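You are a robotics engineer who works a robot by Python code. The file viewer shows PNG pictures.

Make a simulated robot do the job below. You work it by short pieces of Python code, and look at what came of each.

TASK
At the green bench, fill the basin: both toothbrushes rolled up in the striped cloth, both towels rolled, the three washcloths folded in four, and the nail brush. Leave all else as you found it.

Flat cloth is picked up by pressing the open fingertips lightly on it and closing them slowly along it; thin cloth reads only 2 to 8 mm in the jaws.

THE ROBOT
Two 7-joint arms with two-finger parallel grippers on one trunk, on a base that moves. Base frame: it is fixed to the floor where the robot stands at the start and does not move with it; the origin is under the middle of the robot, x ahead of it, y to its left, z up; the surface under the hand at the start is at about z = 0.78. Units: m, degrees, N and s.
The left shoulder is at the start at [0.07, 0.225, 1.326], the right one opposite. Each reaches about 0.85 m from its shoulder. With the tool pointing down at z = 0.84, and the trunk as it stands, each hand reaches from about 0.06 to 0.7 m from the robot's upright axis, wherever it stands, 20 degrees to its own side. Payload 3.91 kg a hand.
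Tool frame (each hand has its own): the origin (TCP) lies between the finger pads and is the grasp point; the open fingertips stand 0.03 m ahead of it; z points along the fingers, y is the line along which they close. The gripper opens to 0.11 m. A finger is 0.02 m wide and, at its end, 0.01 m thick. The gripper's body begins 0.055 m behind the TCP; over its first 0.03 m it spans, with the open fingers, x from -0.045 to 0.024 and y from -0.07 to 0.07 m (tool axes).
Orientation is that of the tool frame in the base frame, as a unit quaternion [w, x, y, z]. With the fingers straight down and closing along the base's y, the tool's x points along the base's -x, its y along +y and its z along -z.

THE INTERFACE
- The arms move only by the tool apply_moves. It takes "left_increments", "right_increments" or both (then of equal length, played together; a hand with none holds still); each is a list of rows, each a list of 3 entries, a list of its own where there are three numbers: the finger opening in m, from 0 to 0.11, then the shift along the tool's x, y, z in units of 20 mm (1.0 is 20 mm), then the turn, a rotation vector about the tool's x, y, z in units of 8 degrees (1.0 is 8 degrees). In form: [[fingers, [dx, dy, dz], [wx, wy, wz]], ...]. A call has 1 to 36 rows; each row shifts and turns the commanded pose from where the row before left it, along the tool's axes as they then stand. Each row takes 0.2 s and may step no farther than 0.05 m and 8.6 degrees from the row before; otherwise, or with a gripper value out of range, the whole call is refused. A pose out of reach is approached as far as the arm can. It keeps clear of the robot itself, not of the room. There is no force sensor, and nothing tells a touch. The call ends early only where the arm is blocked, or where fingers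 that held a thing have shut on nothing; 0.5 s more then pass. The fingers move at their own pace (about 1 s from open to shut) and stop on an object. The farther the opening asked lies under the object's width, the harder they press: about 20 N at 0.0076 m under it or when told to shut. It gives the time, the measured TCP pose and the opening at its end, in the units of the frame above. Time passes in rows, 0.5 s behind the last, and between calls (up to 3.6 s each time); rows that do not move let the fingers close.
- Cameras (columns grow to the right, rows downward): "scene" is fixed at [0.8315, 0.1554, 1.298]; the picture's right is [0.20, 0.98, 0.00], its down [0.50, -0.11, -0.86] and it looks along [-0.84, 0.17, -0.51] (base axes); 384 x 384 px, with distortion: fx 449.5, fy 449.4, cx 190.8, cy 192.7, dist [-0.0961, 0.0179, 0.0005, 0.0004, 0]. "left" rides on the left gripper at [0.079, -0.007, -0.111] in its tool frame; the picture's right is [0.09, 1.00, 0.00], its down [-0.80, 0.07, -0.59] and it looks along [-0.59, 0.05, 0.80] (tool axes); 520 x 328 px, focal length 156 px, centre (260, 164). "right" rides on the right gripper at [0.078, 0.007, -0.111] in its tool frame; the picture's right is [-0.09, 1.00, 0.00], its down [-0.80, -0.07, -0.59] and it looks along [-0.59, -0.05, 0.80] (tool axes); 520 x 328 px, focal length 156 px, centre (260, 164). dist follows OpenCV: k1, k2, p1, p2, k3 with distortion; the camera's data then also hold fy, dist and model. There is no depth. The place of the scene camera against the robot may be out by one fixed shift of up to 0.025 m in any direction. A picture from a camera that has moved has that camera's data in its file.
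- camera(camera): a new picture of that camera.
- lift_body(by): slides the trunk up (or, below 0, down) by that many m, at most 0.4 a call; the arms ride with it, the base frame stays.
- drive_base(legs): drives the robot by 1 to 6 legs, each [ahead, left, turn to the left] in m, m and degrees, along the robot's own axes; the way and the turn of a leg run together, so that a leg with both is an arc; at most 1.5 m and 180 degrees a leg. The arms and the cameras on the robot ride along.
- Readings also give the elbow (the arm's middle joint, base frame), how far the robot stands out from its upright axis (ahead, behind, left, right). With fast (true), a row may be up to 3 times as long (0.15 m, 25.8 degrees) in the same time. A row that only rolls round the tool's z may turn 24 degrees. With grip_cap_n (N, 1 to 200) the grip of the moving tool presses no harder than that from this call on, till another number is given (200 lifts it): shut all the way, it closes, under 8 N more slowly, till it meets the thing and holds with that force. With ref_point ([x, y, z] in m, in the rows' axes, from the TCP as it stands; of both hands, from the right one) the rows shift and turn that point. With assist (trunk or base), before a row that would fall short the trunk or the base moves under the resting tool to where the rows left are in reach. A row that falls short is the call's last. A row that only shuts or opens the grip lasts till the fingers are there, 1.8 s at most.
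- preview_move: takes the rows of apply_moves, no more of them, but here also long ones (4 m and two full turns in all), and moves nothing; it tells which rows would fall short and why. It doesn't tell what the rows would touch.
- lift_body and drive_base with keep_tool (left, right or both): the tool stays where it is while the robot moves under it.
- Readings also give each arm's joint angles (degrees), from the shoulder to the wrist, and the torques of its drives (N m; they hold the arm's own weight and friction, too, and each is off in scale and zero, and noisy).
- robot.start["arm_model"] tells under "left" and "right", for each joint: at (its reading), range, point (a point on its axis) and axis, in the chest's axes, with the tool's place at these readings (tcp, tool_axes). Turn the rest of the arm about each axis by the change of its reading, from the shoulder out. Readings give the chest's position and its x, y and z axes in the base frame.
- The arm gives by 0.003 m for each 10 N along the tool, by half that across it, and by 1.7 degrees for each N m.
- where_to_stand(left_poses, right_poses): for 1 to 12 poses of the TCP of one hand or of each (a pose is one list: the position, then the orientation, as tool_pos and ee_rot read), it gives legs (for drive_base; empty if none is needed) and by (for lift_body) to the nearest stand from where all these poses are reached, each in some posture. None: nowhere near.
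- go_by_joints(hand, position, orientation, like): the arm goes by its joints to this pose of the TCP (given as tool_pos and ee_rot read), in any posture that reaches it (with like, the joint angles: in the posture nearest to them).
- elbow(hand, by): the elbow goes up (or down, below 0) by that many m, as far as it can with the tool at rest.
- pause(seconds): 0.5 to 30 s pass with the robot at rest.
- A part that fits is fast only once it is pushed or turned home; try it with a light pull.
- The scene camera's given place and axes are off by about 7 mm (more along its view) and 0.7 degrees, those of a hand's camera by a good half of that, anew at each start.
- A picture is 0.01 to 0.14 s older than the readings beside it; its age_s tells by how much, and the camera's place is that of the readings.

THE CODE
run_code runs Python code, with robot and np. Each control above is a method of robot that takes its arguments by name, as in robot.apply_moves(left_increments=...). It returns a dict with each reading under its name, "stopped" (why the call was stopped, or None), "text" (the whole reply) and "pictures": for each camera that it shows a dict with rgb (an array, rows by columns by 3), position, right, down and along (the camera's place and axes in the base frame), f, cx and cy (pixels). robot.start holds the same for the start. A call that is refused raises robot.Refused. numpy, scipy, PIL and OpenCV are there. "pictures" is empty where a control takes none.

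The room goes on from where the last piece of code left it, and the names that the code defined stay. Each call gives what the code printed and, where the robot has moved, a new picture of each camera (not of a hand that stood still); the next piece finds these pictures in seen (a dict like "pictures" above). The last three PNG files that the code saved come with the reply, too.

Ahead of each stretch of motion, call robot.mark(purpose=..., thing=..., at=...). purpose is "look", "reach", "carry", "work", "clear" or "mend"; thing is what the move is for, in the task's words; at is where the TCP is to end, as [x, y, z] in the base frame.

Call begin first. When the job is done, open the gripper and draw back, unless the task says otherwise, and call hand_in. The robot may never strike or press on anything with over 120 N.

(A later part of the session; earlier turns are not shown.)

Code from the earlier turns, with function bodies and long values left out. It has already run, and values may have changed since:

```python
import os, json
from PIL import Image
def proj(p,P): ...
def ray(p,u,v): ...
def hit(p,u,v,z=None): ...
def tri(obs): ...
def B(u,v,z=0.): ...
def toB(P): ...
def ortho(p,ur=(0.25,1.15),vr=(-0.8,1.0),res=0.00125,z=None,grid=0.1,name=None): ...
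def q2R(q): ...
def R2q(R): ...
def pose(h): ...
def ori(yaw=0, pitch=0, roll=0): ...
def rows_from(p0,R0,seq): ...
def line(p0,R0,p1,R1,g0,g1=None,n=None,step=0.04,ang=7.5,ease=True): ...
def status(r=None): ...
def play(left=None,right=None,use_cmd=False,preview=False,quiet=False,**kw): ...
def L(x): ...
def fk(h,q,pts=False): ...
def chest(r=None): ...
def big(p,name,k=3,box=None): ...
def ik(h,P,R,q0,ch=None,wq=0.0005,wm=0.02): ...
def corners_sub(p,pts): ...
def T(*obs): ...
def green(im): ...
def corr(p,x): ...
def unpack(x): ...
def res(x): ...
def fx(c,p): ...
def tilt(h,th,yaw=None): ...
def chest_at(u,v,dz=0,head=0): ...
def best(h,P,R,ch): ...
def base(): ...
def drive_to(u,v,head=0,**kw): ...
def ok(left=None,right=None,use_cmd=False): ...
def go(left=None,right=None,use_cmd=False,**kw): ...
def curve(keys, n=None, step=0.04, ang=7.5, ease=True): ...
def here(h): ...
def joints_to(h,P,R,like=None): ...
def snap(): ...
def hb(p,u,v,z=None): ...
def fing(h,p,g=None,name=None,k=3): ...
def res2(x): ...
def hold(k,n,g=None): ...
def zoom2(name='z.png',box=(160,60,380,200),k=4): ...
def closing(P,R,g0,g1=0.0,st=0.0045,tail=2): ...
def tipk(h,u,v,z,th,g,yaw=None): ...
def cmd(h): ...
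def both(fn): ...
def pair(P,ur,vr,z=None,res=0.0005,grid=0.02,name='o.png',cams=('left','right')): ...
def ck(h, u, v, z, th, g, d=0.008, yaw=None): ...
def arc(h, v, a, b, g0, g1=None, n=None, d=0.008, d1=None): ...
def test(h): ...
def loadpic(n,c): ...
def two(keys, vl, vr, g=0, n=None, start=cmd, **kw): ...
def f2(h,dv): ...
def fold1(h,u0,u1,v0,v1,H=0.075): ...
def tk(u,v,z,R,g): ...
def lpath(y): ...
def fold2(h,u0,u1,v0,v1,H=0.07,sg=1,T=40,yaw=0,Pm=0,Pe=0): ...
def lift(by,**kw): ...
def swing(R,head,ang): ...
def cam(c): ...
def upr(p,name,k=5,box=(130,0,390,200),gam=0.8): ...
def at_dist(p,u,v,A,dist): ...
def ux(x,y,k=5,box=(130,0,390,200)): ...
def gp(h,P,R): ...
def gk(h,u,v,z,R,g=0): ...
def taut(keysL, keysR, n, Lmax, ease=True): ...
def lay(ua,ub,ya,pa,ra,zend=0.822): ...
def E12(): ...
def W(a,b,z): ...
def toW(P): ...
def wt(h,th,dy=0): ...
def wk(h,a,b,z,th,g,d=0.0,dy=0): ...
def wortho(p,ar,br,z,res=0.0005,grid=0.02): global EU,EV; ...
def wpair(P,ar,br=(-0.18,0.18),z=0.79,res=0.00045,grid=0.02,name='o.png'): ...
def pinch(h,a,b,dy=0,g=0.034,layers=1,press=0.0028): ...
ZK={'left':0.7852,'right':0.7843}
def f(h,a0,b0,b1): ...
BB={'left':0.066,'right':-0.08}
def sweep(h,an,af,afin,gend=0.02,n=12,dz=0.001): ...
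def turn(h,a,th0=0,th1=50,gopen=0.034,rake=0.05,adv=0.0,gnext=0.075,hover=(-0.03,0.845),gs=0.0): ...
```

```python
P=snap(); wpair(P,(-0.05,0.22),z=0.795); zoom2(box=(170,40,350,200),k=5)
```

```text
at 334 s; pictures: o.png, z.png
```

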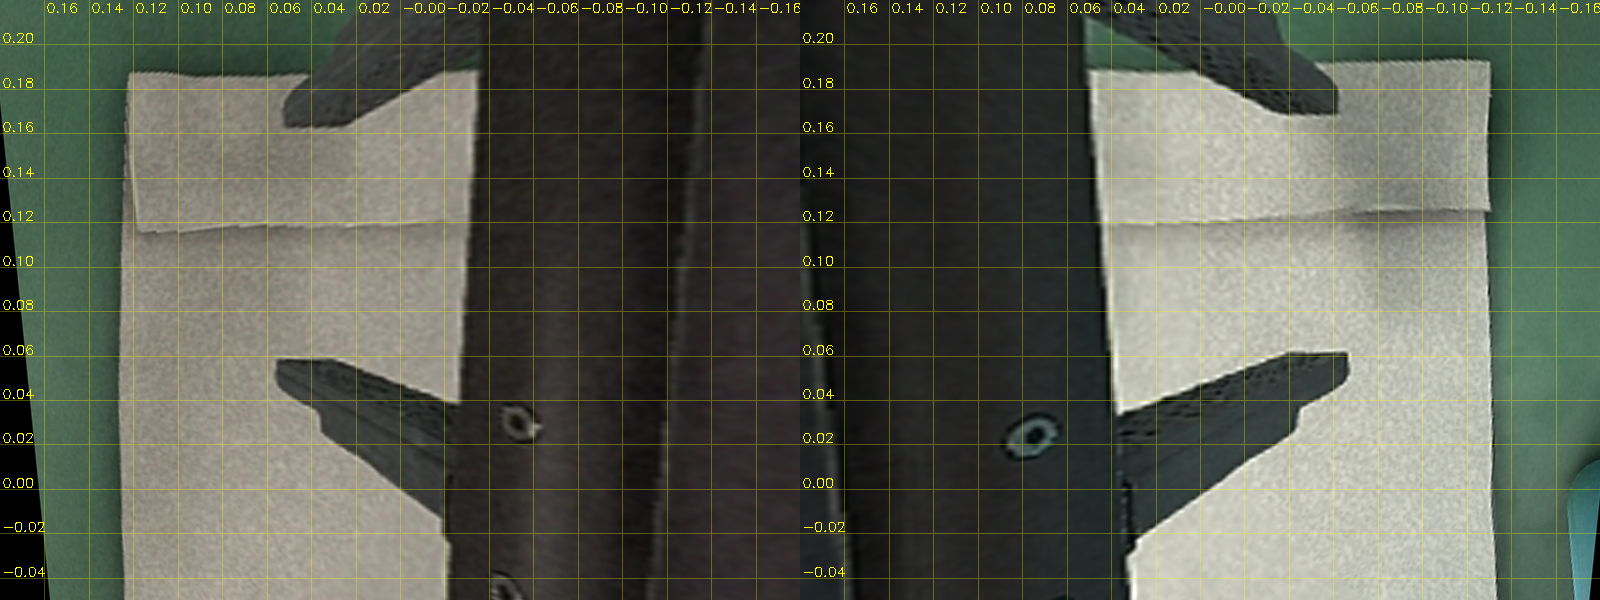

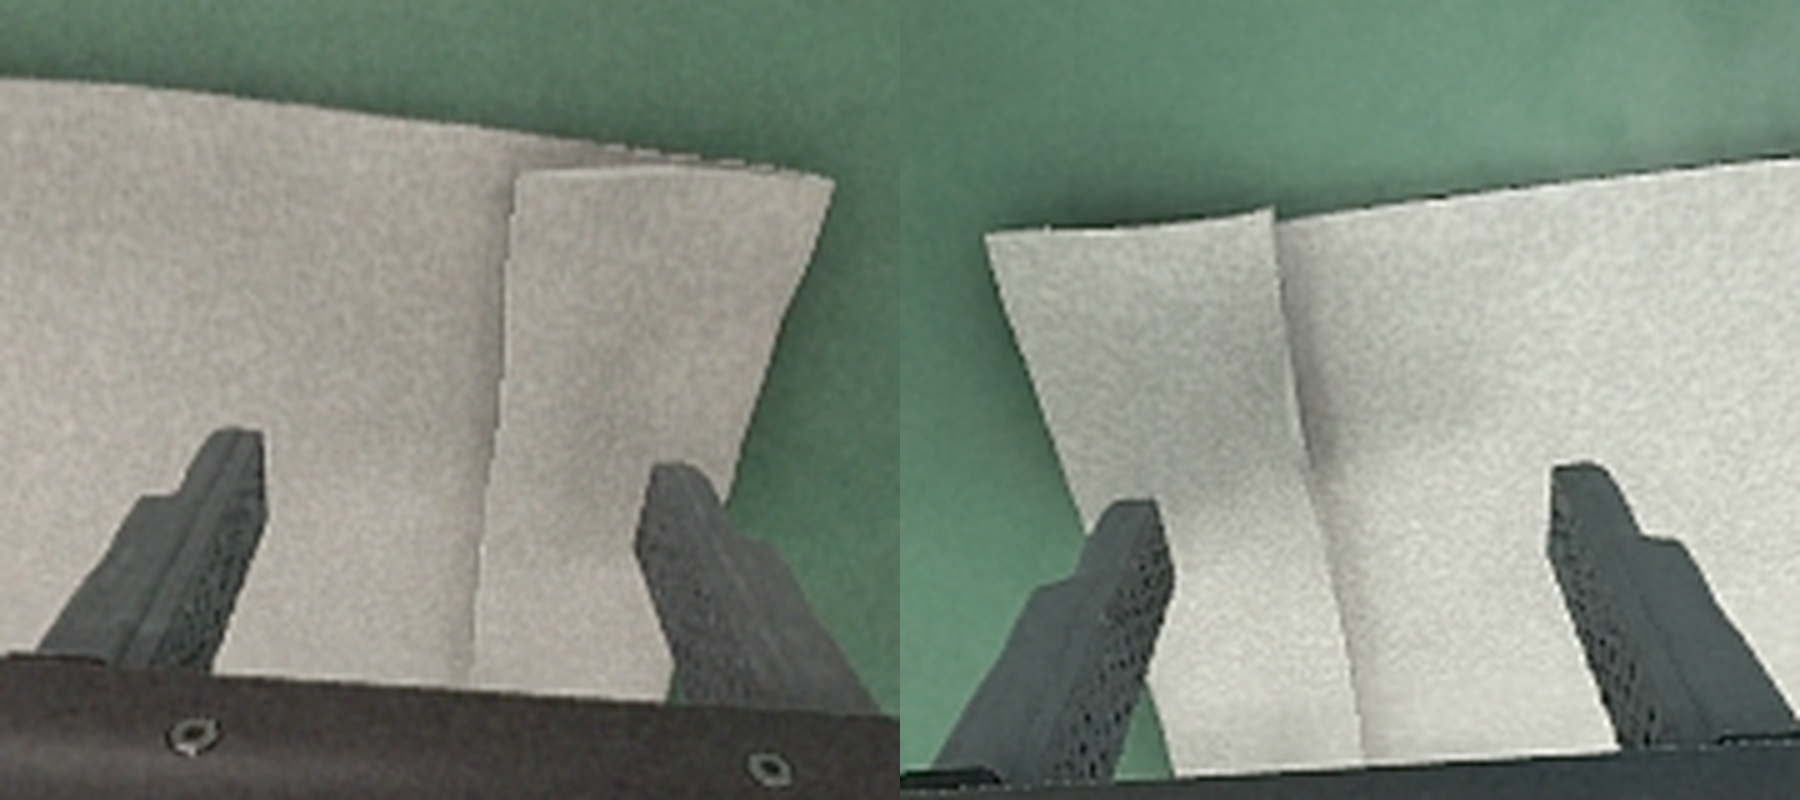

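```python
ns=sorted({int(f[:3]) for f in os.listdir('pics') if f.endswith('_right.png')}); print(ns[-6:])
ims=[wortho(fx('right',loadpic(n,'right')),(-0.24,0.22),(-0.16,0.18),0.785,res=0.0007,grid=0.04) for n in ns[-3:]]
Image.fromarray(np.hstack(ims)).save('o.png')
```

```text
[213, 216, 219, 222, 225, 230]
at 334 s; pictures: o.png
```

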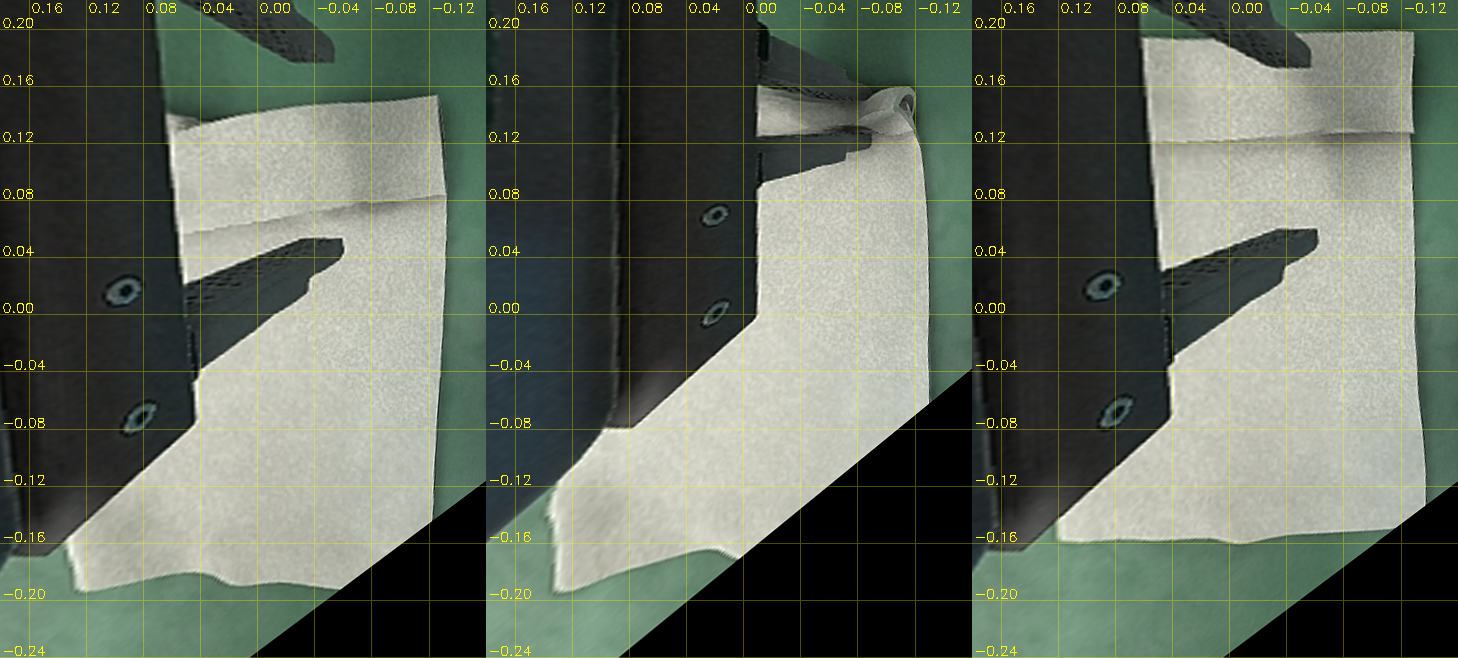

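```python
robot.mark(purpose='mend',thing='start the roll of the white towel',at=L(W(0.178,0.066,0.836)))
def f(h,an,af,afin):
    s=sweep(h,an,af,afin,gend=0.023,n=10,dz=0.0022)
    s+=curve([s[-1],wk(h,afin,BB[h],0.806,0,0.023)],n=3); s+=hold(s[-1],4,0.0)
    return s
r=go(f('left',0.112,0.194,0.180),f('right',0.119,0.198,0.184))
```

```text
left uvz [0.9066 0.0688 0.8361] z-axis [-0.  0. -1.] y-axis [ 0.99 -0.11 -0.  ] w 0.0081 j [32.7, -9.4, -12.9, 51.8, 10.3, -85.5, -83.9]
right uvz [ 0.8961 -0.0756  0.8344] z-axis [-0. -0. -1.] y-axis [-0.99  0.12  0.  ] w 0.01 j [74.4, -10.9, -132.6, 23.2, -56.9, 27.3, 48.1]
t 341.5 base uv [0.303 0.053] head -6.8 chest z 1.3141 stopped None
at 342 s; pictures: scene, right, left
```

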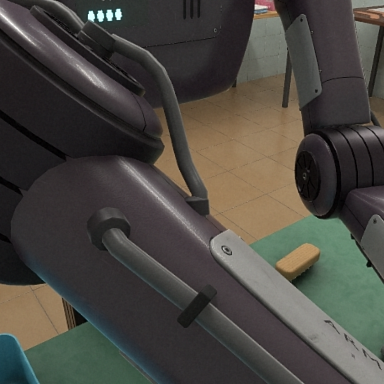

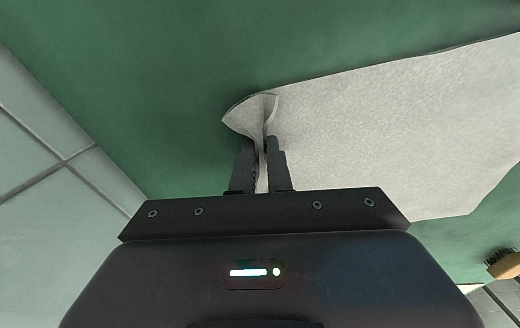

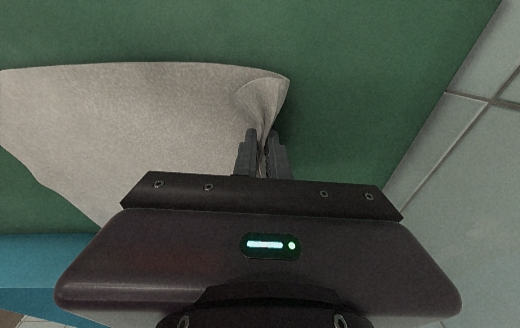

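```python
zoom2(box=(180,40,340,200),k=5)
```

```text
at 342 s; pictures: z.png
```

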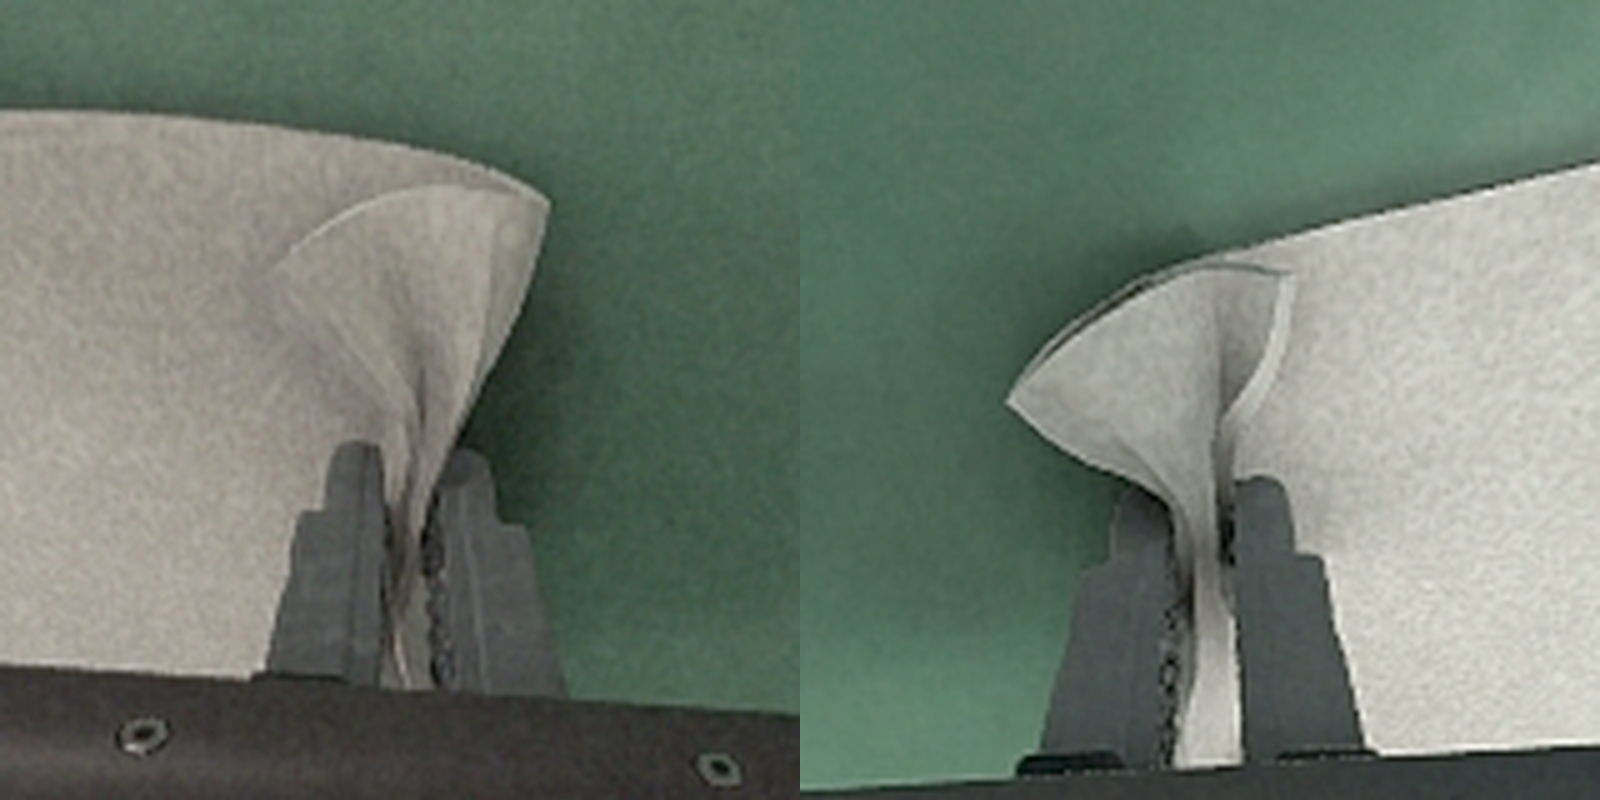

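```python
robot.mark(purpose='work',thing='roll the white towel',at=L(W(0.11,0.066,0.828)))
def f(h,da):
    b=BB[h]; return curve([cmd(h),wk(h,0.172+da,b,0.824,8,0),wk(h,0.15+da,b,0.826,24,0),wk(h,0.133+da,b,0.815,39,0),wk(h,0.127+da,b,0.806,45,0)],n=10)
r=go(f('left',0),f('right',0.003),use_cmd=True)
```

```text
left uvz [0.8324 0.0782 0.8274] z-axis [ 0.7  -0.08 -0.71] y-axis [ 0.7  -0.08  0.71] w 0.0081 j [-1.8, 7.5, -34.7, 90.1, 28.4, -42.7, -80.0]
right uvz [ 0.8192 -0.0683  0.8269] z-axis [ 0.71 -0.08 -0.7 ] y-axis [-0.7   0.08 -0.71] w 0.0097 j [76.3, 15.4, -130.7, 87.6, -23.5, -53.5, 59.7]
t 344.6 base uv [0.303 0.053] head -6.8 chest z 1.3135 stopped None
at 345 s; pictures: scene, right, left
```

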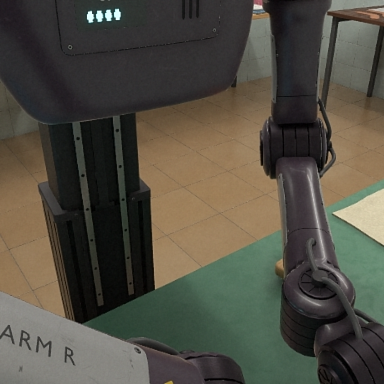

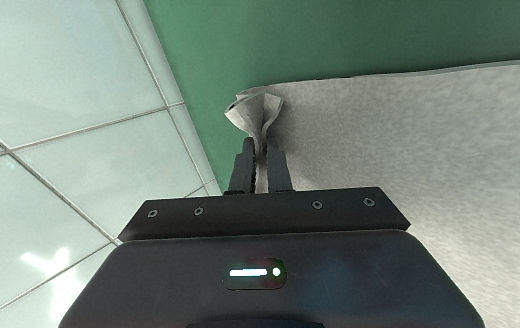

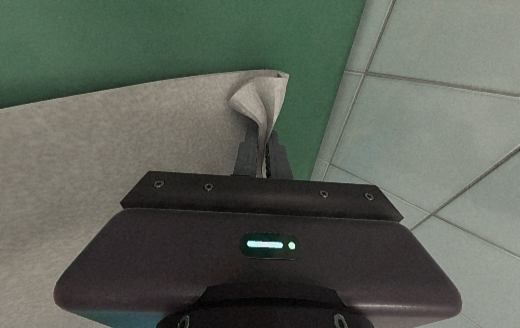

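```python
zoom2(box=(180,40,340,200),k=5)
```

```text
at 345 s; pictures: z.png
```

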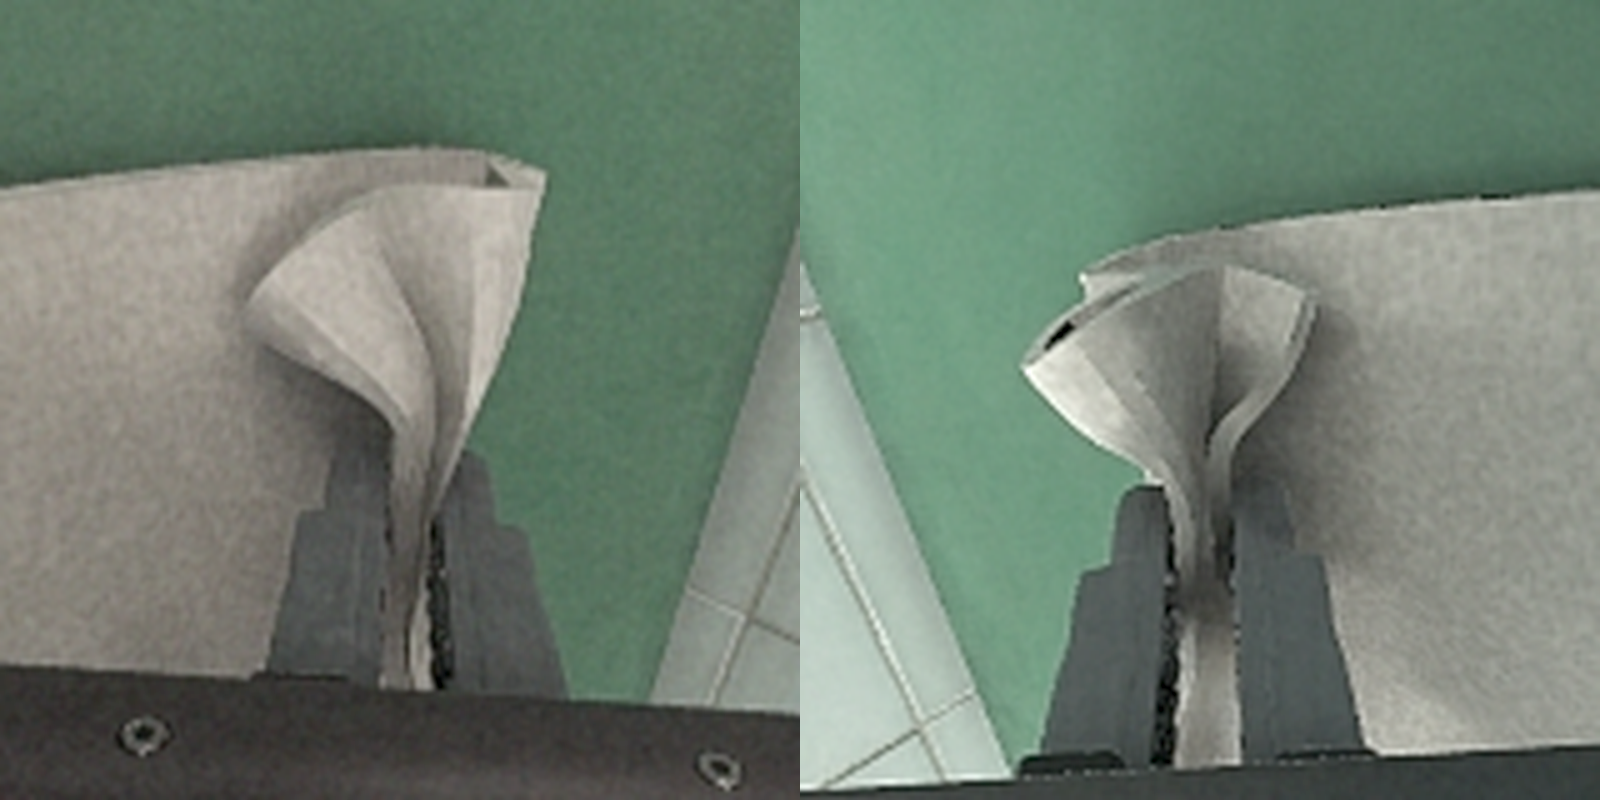

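```python
def f(h,da):
    b=BB[h]; s=[wk(h,0.122+da,b,0.804,45,0)]+hold(wk(h,0.118+da,b,0.803,45,0.02),3)
    s+=curve([s[-1],wk(h,0.09+da,b,0.803,45,0.02),wk(h,0.08+da,b,0.83,32,0.035),wk(h,0.13+da,b,0.85,4,0.06)],n=11); return s
r=go(f('left',0),f('right',0.003),use_cmd=True)
```

```text
left uvz [0.8543 0.0752 0.8797] z-axis [ 0.07 -0.01 -1.  ] y-axis [ 0.99 -0.11  0.07] w 0.0602 j [19.8, -4.3, -22.4, 78.2, 24.4, -94.5, -91.3]
right uvz [ 0.8406 -0.0704  0.8799] z-axis [ 0.07 -0.01 -1.  ] y-axis [-0.99  0.11 -0.07] w 0.0608 j [77.9, 12.2, -104.5, 64.3, -67.2, -6.8, 52.5]
t 349.1 base uv [0.303 0.053] head -6.8 chest z 1.314 stopped None
at 349 s; pictures: scene, right, left
```

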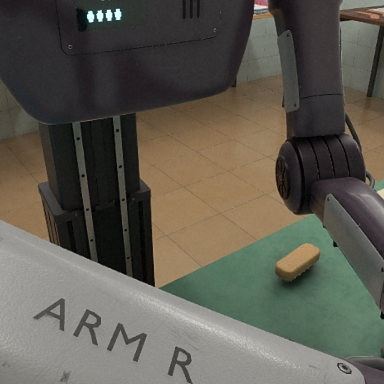

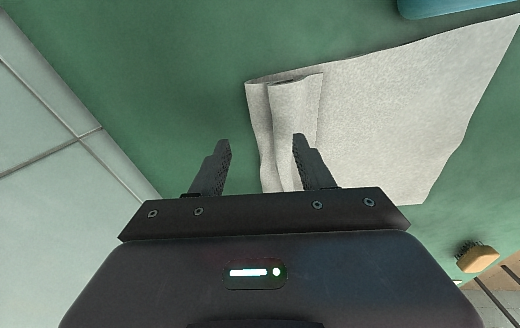

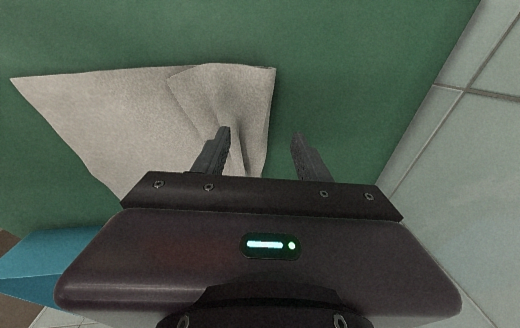

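```python
P=snap(); wpair(P,(0.0,0.24),z=0.795); zoom2(box=(170,40,350,200),k=5)
```

```text
at 349 s; pictures: o.png, z.png
```

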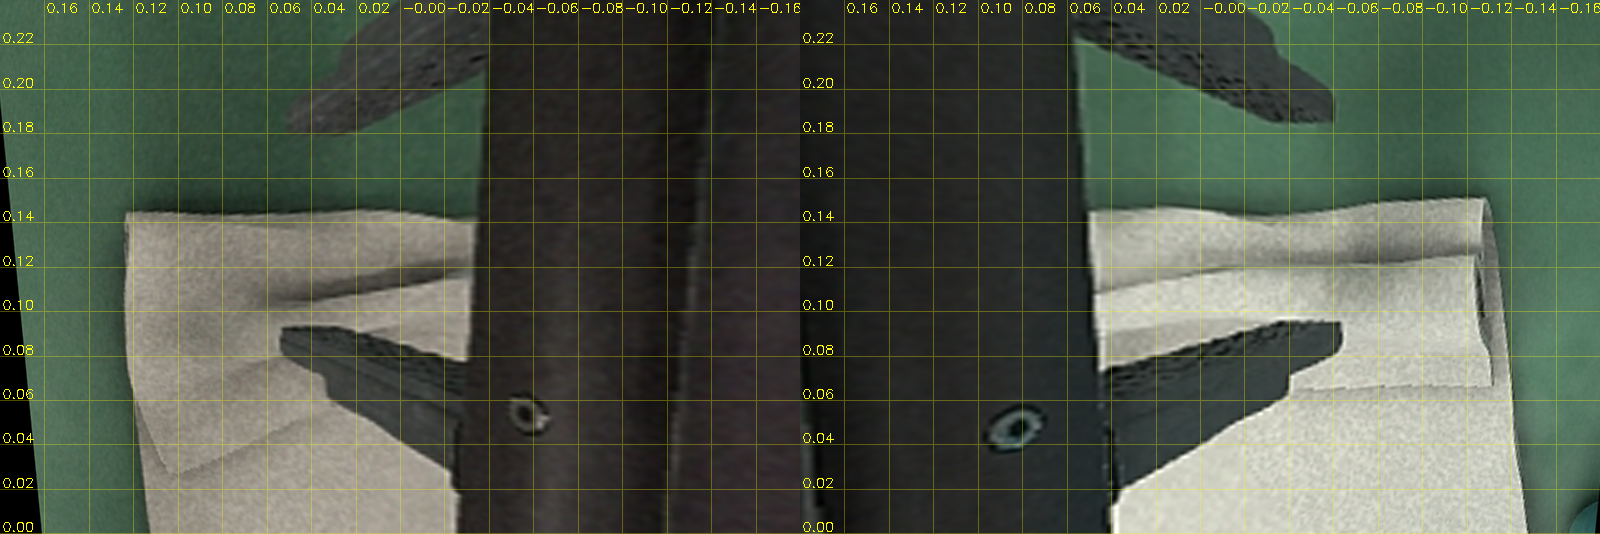

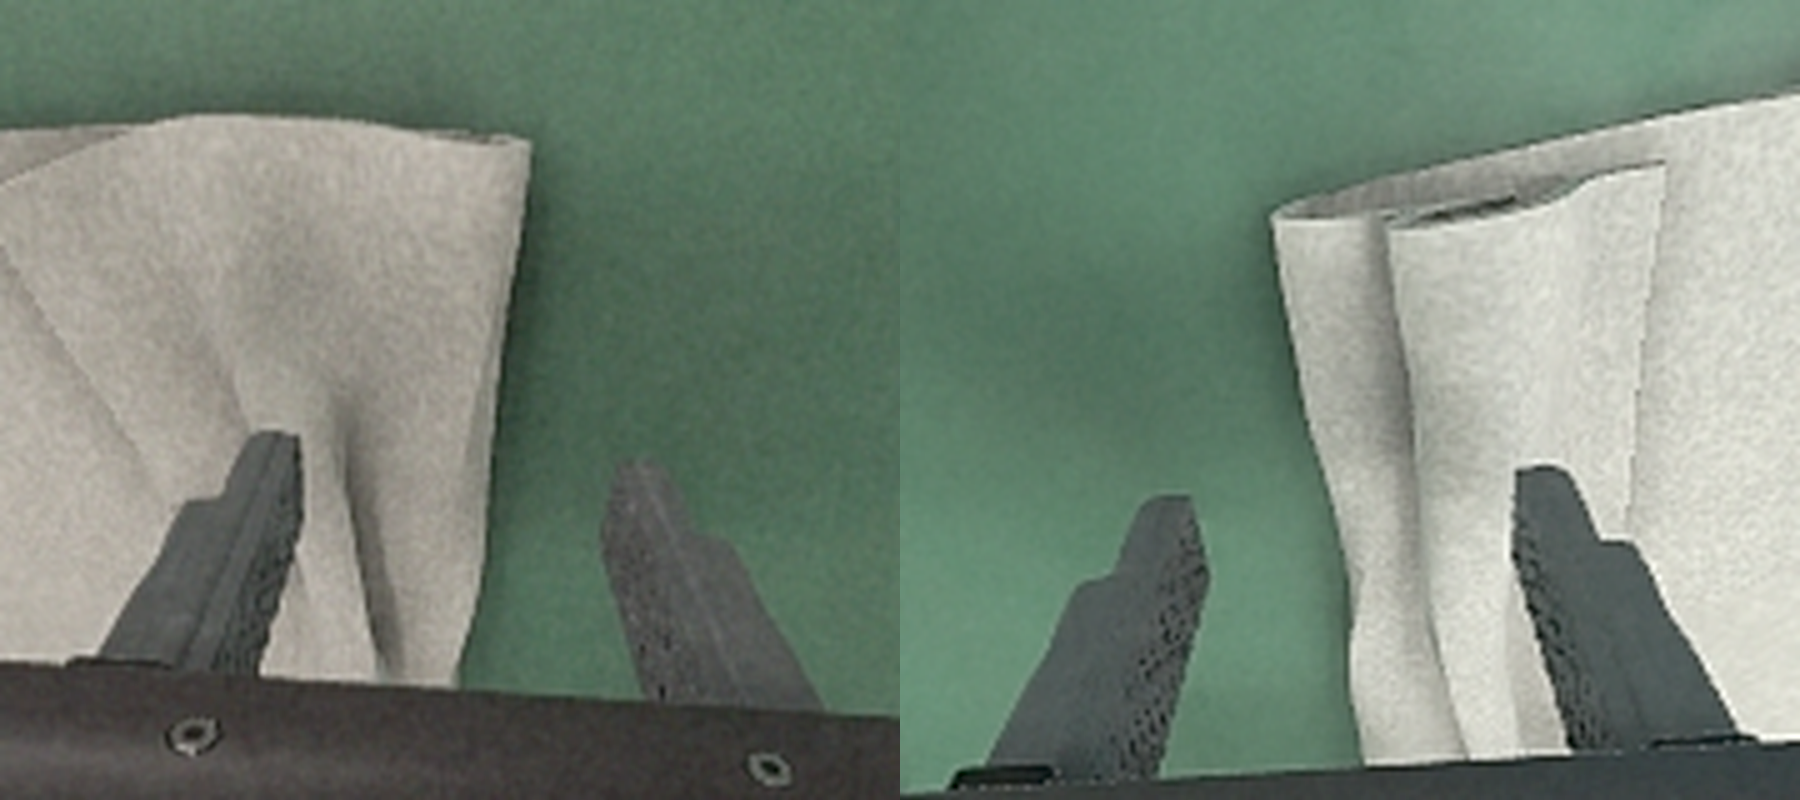

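```python
print(status())
```

```text
left uvz [0.8543 0.0752 0.8797] z-axis [ 0.07 -0.01 -1.  ] y-axis [ 0.99 -0.11  0.07] w 0.0602 j [19.8, -4.3, -22.4, 78.2, 24.4, -94.5, -91.3]
right uvz [ 0.8406 -0.0704  0.8799] z-axis [ 0.07 -0.01 -1.  ] y-axis [-0.99  0.11 -0.07] w 0.0608 j [77.9, 12.2, -104.5, 64.3, -67.2, -6.8, 52.5]
t 349.1 base uv [0.303 0.053] head -6.8 chest z 1.314 stopped None
None
at 349 s; pictures: none, as the robot has not moved
```

```python
P=snap()
print(type(P))
P=P if P else seen
big(P['left'],'a.png',3); big(P['right'],'b.png',3)
wpair(P,(-0.22,0.22),(-0.18,0.18),z=0.79,res=0.0005)
```

```text
<class 'dict'>
at 349 s; pictures: a.png, b.png, o.png
```

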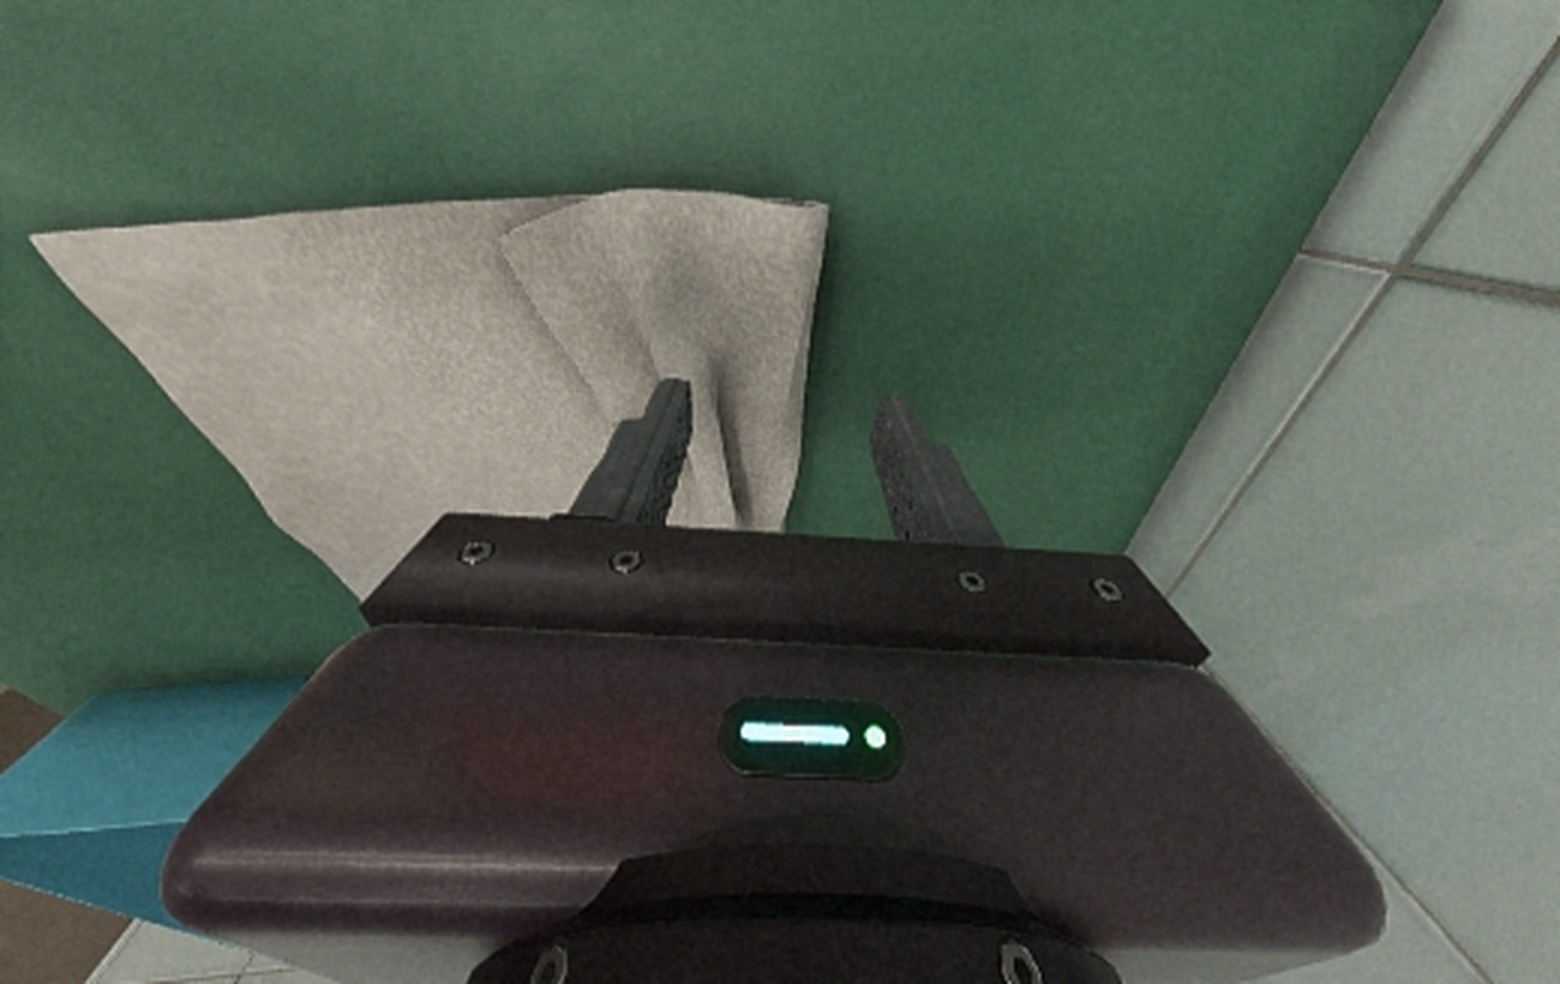

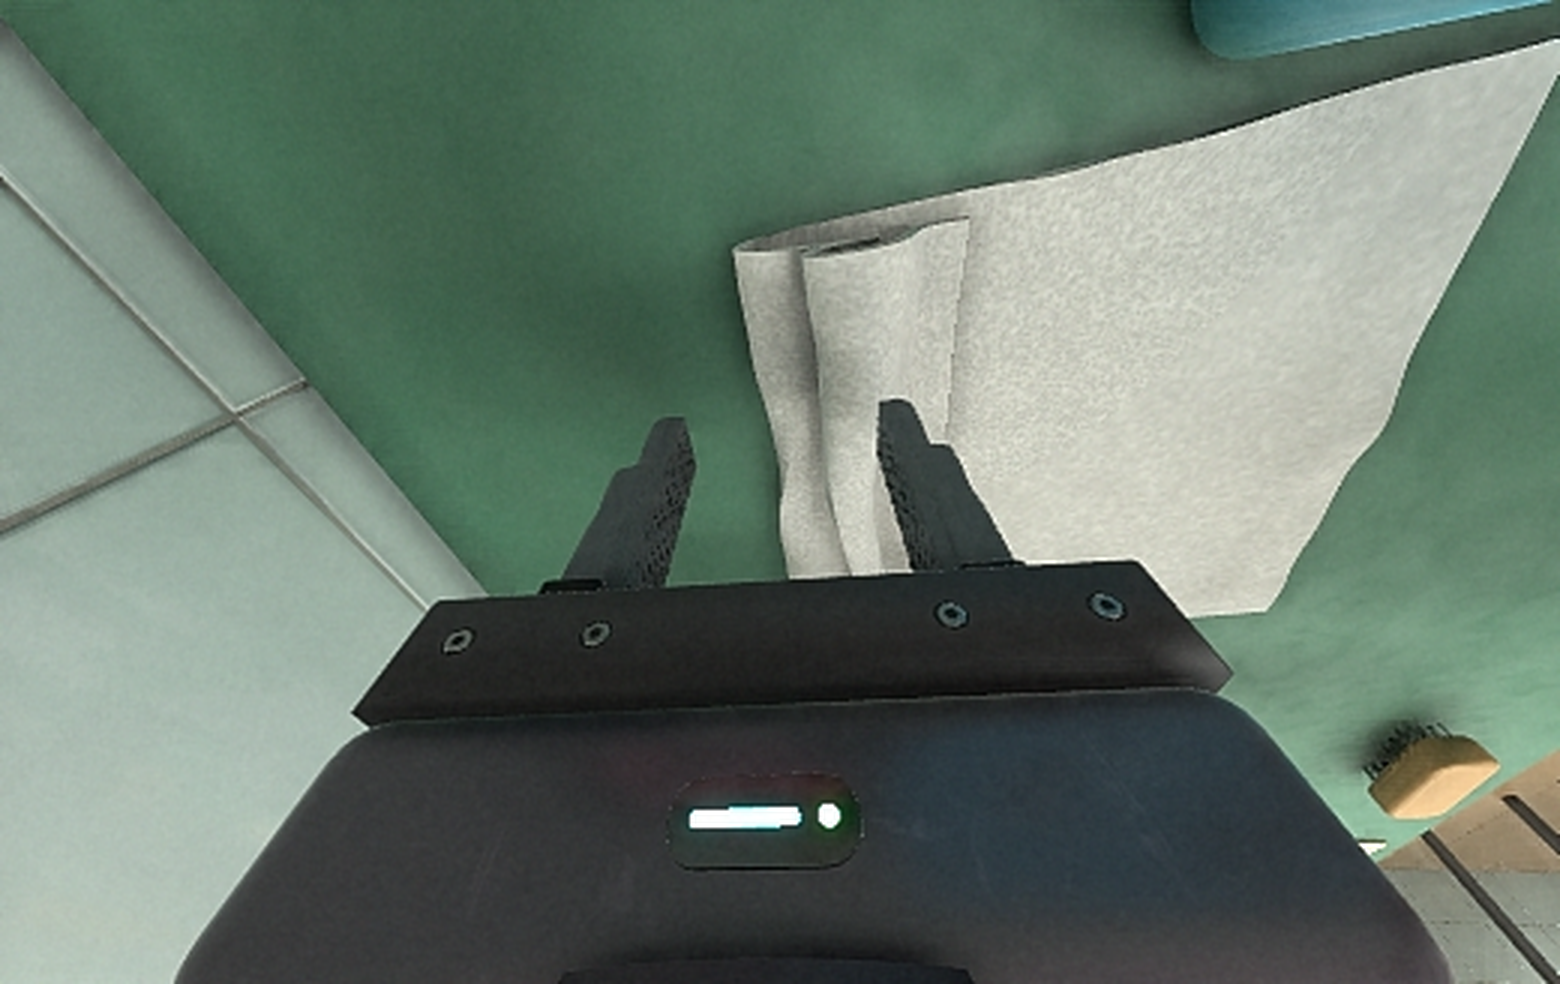

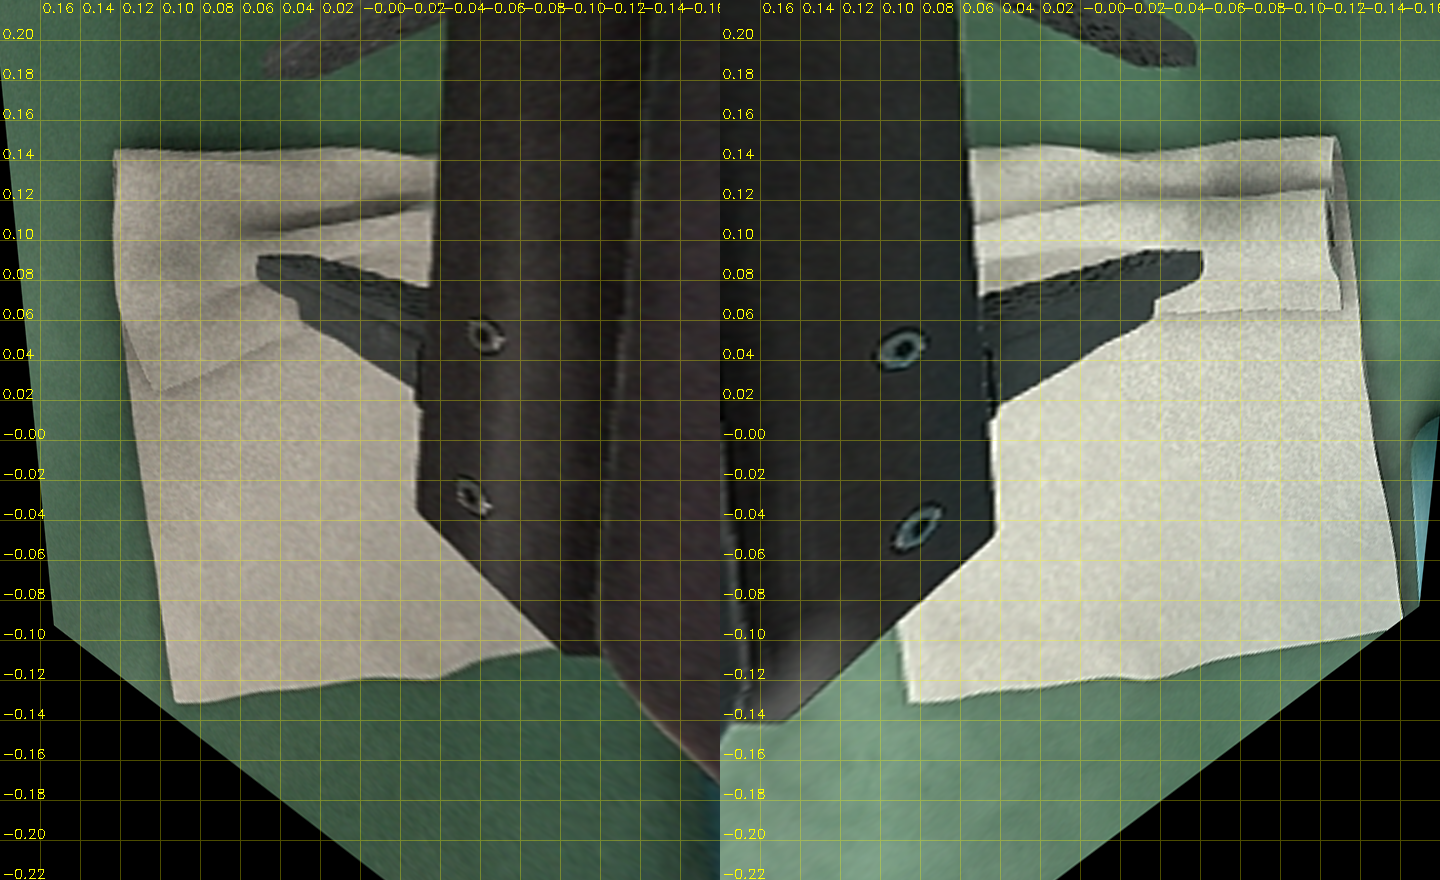

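```python
from PIL import ImageDraw
import time
class C2:
    def __init__(s,X,Lg=0.018,mu=0.5,mub=0.5,muf=1.0,t=0.0047):
        s.x=np.array(X,float); s.v=np.zeros_like(s.x); s.N=len(X); s.h=0.02; s.k=9.81*Lg**3/s.h**2; s.mu,s.mub,s.muf,s.t=mu,mub,muf,t
        N=s.N; s.S=np.zeros((N+2,N+1)); s.sb=np.zeros(N); s.fp=None; s.pin={}; s.frames=[]
        i=np.arange(N+2)[:,None]; j=np.arange(N+1)[None,:]
        s.mask=~((i==j)|(i==j+1)); s.mask[N:,:N-1]=True; s.mask[:N,N-1:]=True; s.mask[N:,N-1:]=False
        s.rad=np.full((N+2,N+1),t); s.rad[N:,:]=t/2+0.005; s.rad[:,N-1:]=t/2+0.005
        s.MU=np.full((N+2,N+1),mu); s.MU[N:,:]=muf; s.MU[:,N-1:]=muf
    def fing(s,a,z,th,g):
        d=np.array([np.sin(np.radians(th)),-np.cos(np.radians(th))]); y=np.array([-d[1],d[0]]); c=np.array([a,z])-0.005*d
        return np.array([c+y*(g/2+0.005),c-y*(g/2+0.005),c+y*(g/2+0.005)-0.08*d,c-y*(g/2+0.005)-0.08*d]),np.array([a,z]),d,y
    def run(s,keys,dt=4e-4,shots=1):
        # keys: (T,a,z,th,g)
        N=s.N
        for kk in keys:
            T_=kk[0]; p1=np.array(kk[1:],float); p0=p1 if s.fp is None else s.fp; n=int(T_/dt); Fp=s.fing(*p0)[0]
            for it in range(n):
                p=p0+(p1-p0)*(it+1)/n; F,c,d,y=s.fing(*p); VF=(F-Fp)/dt; Fp=F
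                x,v=s.x,s.v; f=np.zeros((N,2)); f[:,1]-=9.81; f-=3*v
                e=x[1:]-x[:-1]; l=np.hypot(e[:,0],e[:,1]); u=e/l[:,None]
                fs=(6e5*(l-s.h)+100*((v[1:]-v[:-1])*u).sum(1))[:,None]*u; f[:-1]+=fs; f[1:]-=fs
                nn=np.c_[-u[:,1],u[:,0]]; om=((v[1:]-v[:-1])*nn).sum(1)/l
                th=np.arctan2(u[:-1,0]*u[1:,1]-u[:-1,1]*u[1:,0],(u[:-1]*u[1:]).sum(1)); M=s.k*(th+0.02*(om[1:]-om[:-1]))
                tq=np.zeros(N-1); tq[:-1]+=M; tq[1:]-=M; fb=(tq/l)[:,None]*nn; f[1:]+=fb; f[:-1]-=fb
                pen=np.maximum(0,s.t/2-x[:,1]); fn=np.maximum(0,2e5*pen-200*v[:,1])*(pen>0); s.sb=np.clip(s.sb+1e5*v[:,0]*dt,-s.mub*fn,s.mub*fn); f[:,1]+=fn; f[:,0]-=np.clip(s.sb+100*v[:,0],-s.mub*fn,s.mub*fn)
                Pn=np.vstack([x,F[:2]]); Vn=np.vstack([v,VF[:2]]); A=np.vstack([x[:-1],F[:2]]); E=np.vstack([e,F[2:]-F[:2]]); VA=np.vstack([v[:-1],VF[:2]]); VB=np.vstack([v[1:],VF[2:]])
                D=Pn[:,None]-A[None]; w=np.clip((D*E).sum(2)/(E*E).sum(1),0,1); R=D-w[...,None]*E; r=np.hypot(R[...,0],R[...,1])
                act=s.mask&(r<s.rad); s.S[~act]=0; I,J=np.nonzero(act)
                if len(I):
                    nv=R[I,J]/np.maximum(r[I,J],1e-6)[:,None]; tv=np.c_[-nv[:,1],nv[:,0]]; ww=w[I,J][:,None]; rv=Vn[I]-(VA[J]*(1-ww)+VB[J]*ww)
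                    fn=np.maximum(0,1.5e5*(s.rad[I,J]-r[I,J])-80*(rv*nv).sum(1)); vt=(rv*tv).sum(1); lim=s.MU[I,J]*fn
                    s.S[I,J]=np.clip(s.S[I,J]+6e4*vt*dt,-lim,lim); fc=fn[:,None]*nv-np.clip(s.S[I,J]+40*vt,-lim,lim)[:,None]*tv
                    m=I<N; np.add.at(f,I[m],fc[m]); m=J<N-1; np.add.at(f,J[m],-(fc*(1-ww))[m]); np.add.at(f,J[m]+1,-(fc*ww)[m])
                v+=f*dt
                for i,(pd,py) in s.pin.items(): v[i]=(c+pd*d+py*y-x[i])/dt
                x+=v*dt
            s.fp=p1
            if shots: s.frames.append((s.x.copy(),Fp.copy()))
    def grab(s,ids):
        F,c,d,y=s.fing(*s.fp); s.pin={i:((s.x[i]-c)@d,(s.x[i]-c)@y) for i in ids}
    def turns(s):
        e=np.diff(s.x,axis=0); return np.unwrap(np.arctan2(e[:,1],e[:,0]))[[0,-1]]@[-1,1]/2/np.pi
def show2(rows,ar=(-0.12,0.08),zr=(0,0.1),sc=1100,name='s.png'):
    w,hh=int((ar[1]-ar[0])*sc),int((zr[1]-zr[0])*sc); im=Image.new('RGB',(w*max(len(r) for r in rows),hh*len(rows)),'white')
    for i,r in enumerate(rows):
        for j,(x,F) in enumerate(r):
            t=Image.new('RGB',(w,hh),'white'); d=ImageDraw.Draw(t); m=lambda p:((p[0]-ar[0])*sc,hh-3-(p[1]-zr[0])*sc)
            d.rectangle([0,0,w-1,hh-1],outline='gray'); d.line([m(p) for p in x],fill='blue',width=3)
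            for k in (0,1): d.line([m(F[k]),m(F[k+2])],fill='red',width=int(0.01*sc))
            im.paste(t,(j*w,i*hh))
    im.save(name)
rows=[]; t0=time.time()
for Lg in (0.014,0.018,0.022):
    r=[]
    for nf in (2,3,4,5):
        X=[(-0.02*i,0.0024) for i in range(8,-1,-1)]+[(0.0,0.0224)]+[(-0.02*i,0.0224) for i in range(1,nf)]
        c=C2(X,Lg); c.run([(0.9,1,1,0,0.05)]); r.append(c.frames[-1])
    rows.append(r)
show2(rows); print(time.time()-t0)
```

```text
3.2379019260406494
at 349 s; pictures: s.png
```

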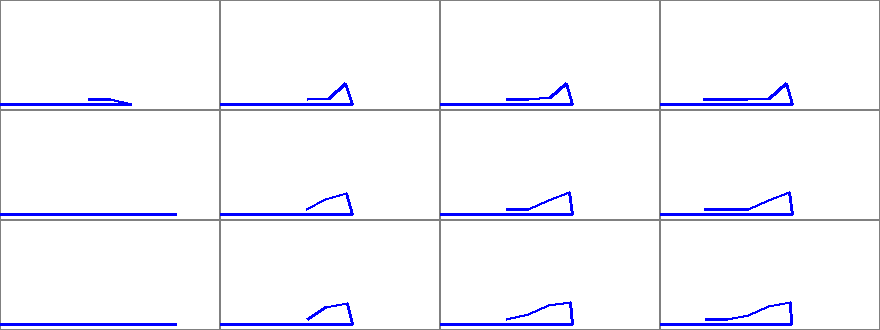

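```python
def simA(g,Lg,back=0.02,zr=0.022,thr=55,gr=0.025,out=0.07):
    X=np.array([(0.02*i,0.0024) for i in range(22)]); 
    ac=0.005+0.01+g/2
    X[:,1]+=0.003*np.exp(-((X[:,0]-ac)/0.02)**2)
    c=C2(X,Lg,mub=0.35); c.run([(0.01,ac,0.006,0,g),(0.1,ac,0.0042,0,g)],shots=0)
    c.run([(0.6,ac,0.0042,0,g/2),(0.6,ac,0.0042,0,0.0085)])
    ids=[i for i in range(22) if c.x[i,1]>0.008 and c.x[i,1]<0.03 and abs(c.x[i,0]-ac)<0.008]; c.grab(ids)
    Lr=0.42-(0.015+g+0.005)
    c.run([(0.8,ac+0.15,Lr+0.03,0,0.0085),(0.5,-Lr+0.01,Lr+0.02,0,0.0085),(0.5,-Lr+0.01,Lr+0.02,0,0.0085),(0.3,-Lr+0.07,Lr-0.06,10,0.0085)],shots=0)
    c.run([(1.0,0.0,0.04,35,0.0085)]); c.run([(0.5,-back,zr,thr,0.0085)])
    c.pin={}; c.run([(0.3,-back,zr+0.004,thr,gr)]); c.run([(0.6,-back-out,zr+0.012,thr,gr)]); c.run([(0.3,-back-out-0.02,0.09,thr,gr)],shots=0); c.run([(0.6,-back-out-0.02,0.09,thr,gr)])
    return c,ac
rows=[];t0=time.time()
for g,Lg in ((0.06,0.016),(0.08,0.016),(0.06,0.021),(0.08,0.021),(0.10,0.021)):
    c,ac=simA(g,Lg); fr=c.frames
    fr=[(x-[ac+0.02,0],F-[ac+0.02,0]) for x,F in fr[:2]]+fr[2:]
    rows.append(fr); print(g,Lg,round(c.turns(),2),c.x[-1].round(3))
show2(rows,ar=(-0.13,0.06)); print(time.time()-t0)
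```

```text
0.06 0.016 0.0 [0.42  0.002]
0.08 0.016 -0.0 [0.42  0.002]
0.06 0.021 -0.0 [0.42  0.002]
0.08 0.021 -0.0 [0.42  0.002]
0.1 0.021 0.0 [0.42  0.002]
9.283640384674072
at 349 s; pictures: s.png
```

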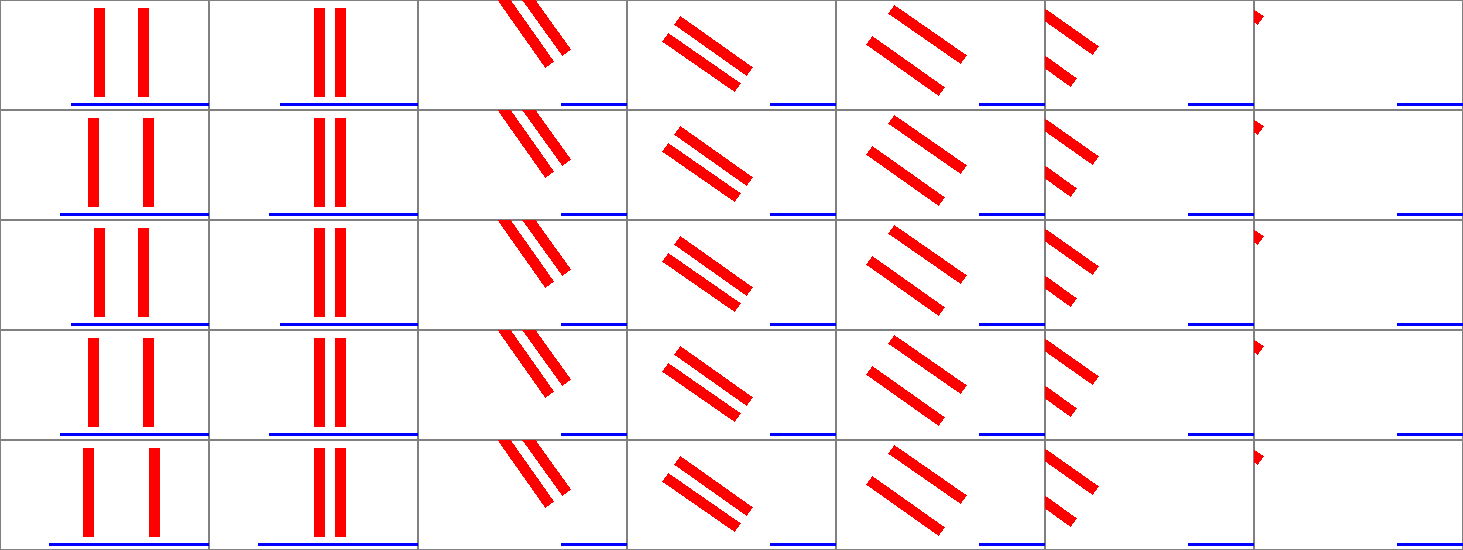

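```python
def simA(ns,Lg,back=0.02,zr=0.022,thr=55,gr=0.025,out=0.07,stub=0.012,mub=0.35,mu=0.5):
    # ns segments in the short leg; stub = length of it below the tips
    up=ns*0.02-stub; Lr=0.42-ns*0.02-up; a0=-Lr+0.01; zt=Lr+0.02
    X=[(a0-0.0024*(i<ns),zt-stub+0.02*i) for i in range(ns+1)]+[(a0+0.0024,zt+up-0.02*i) for i in range(1,22-ns)]
    c=C2(X,Lg,mub=mub,mu=mu); c.fp=np.array([a0,zt,0,0.0098]); c.grab([i for i in range(22) if zt<c.x[i,1]<zt+0.021])
    g=0.0098
    c.run([(0.2,a0,zt,0,g),(0.2,a0+0.03,zt-0.02,0,g),(0.3,-Lr+0.09,Lr-0.06,10,g)],shots=0)
    c.run([(1.0,0.0,0.04,35,g)]); c.run([(0.5,-back,zr,thr,g)])
    c.pin={}; c.run([(0.3,-back,zr+0.004,thr,gr)]); c.run([(0.6,-back-out,zr+0.012,thr,gr)]); c.run([(0.3,-back-out-0.02,0.09,thr,gr)],shots=0); c.run([(0.6,-back-out-0.02,0.09,thr,gr)])
    return c
rows=[];t0=time.time()
for ns,Lg in ((2,0.016),(3,0.016),(2,0.021),(3,0.021),(4,0.021)):
    c=simA(ns,Lg); rows.append(c.frames); print(ns,Lg,round(c.turns(),2),c.x[-1].round(3))
show2(rows,ar=(-0.13,0.06),sc=1400); print(time.time()-t0)
```

```text
2 0.016 -1.0 [-0.31   0.002]
3 0.016 -0.5 [-0.237  0.002]
2 0.021 -1.0 [-0.312  0.002]
3 0.021 -1.0 [-0.276  0.002]
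4 0.021 -1.0 [-0.237  0.002]
7.580229759216309
at 349 s; pictures: s.png
```

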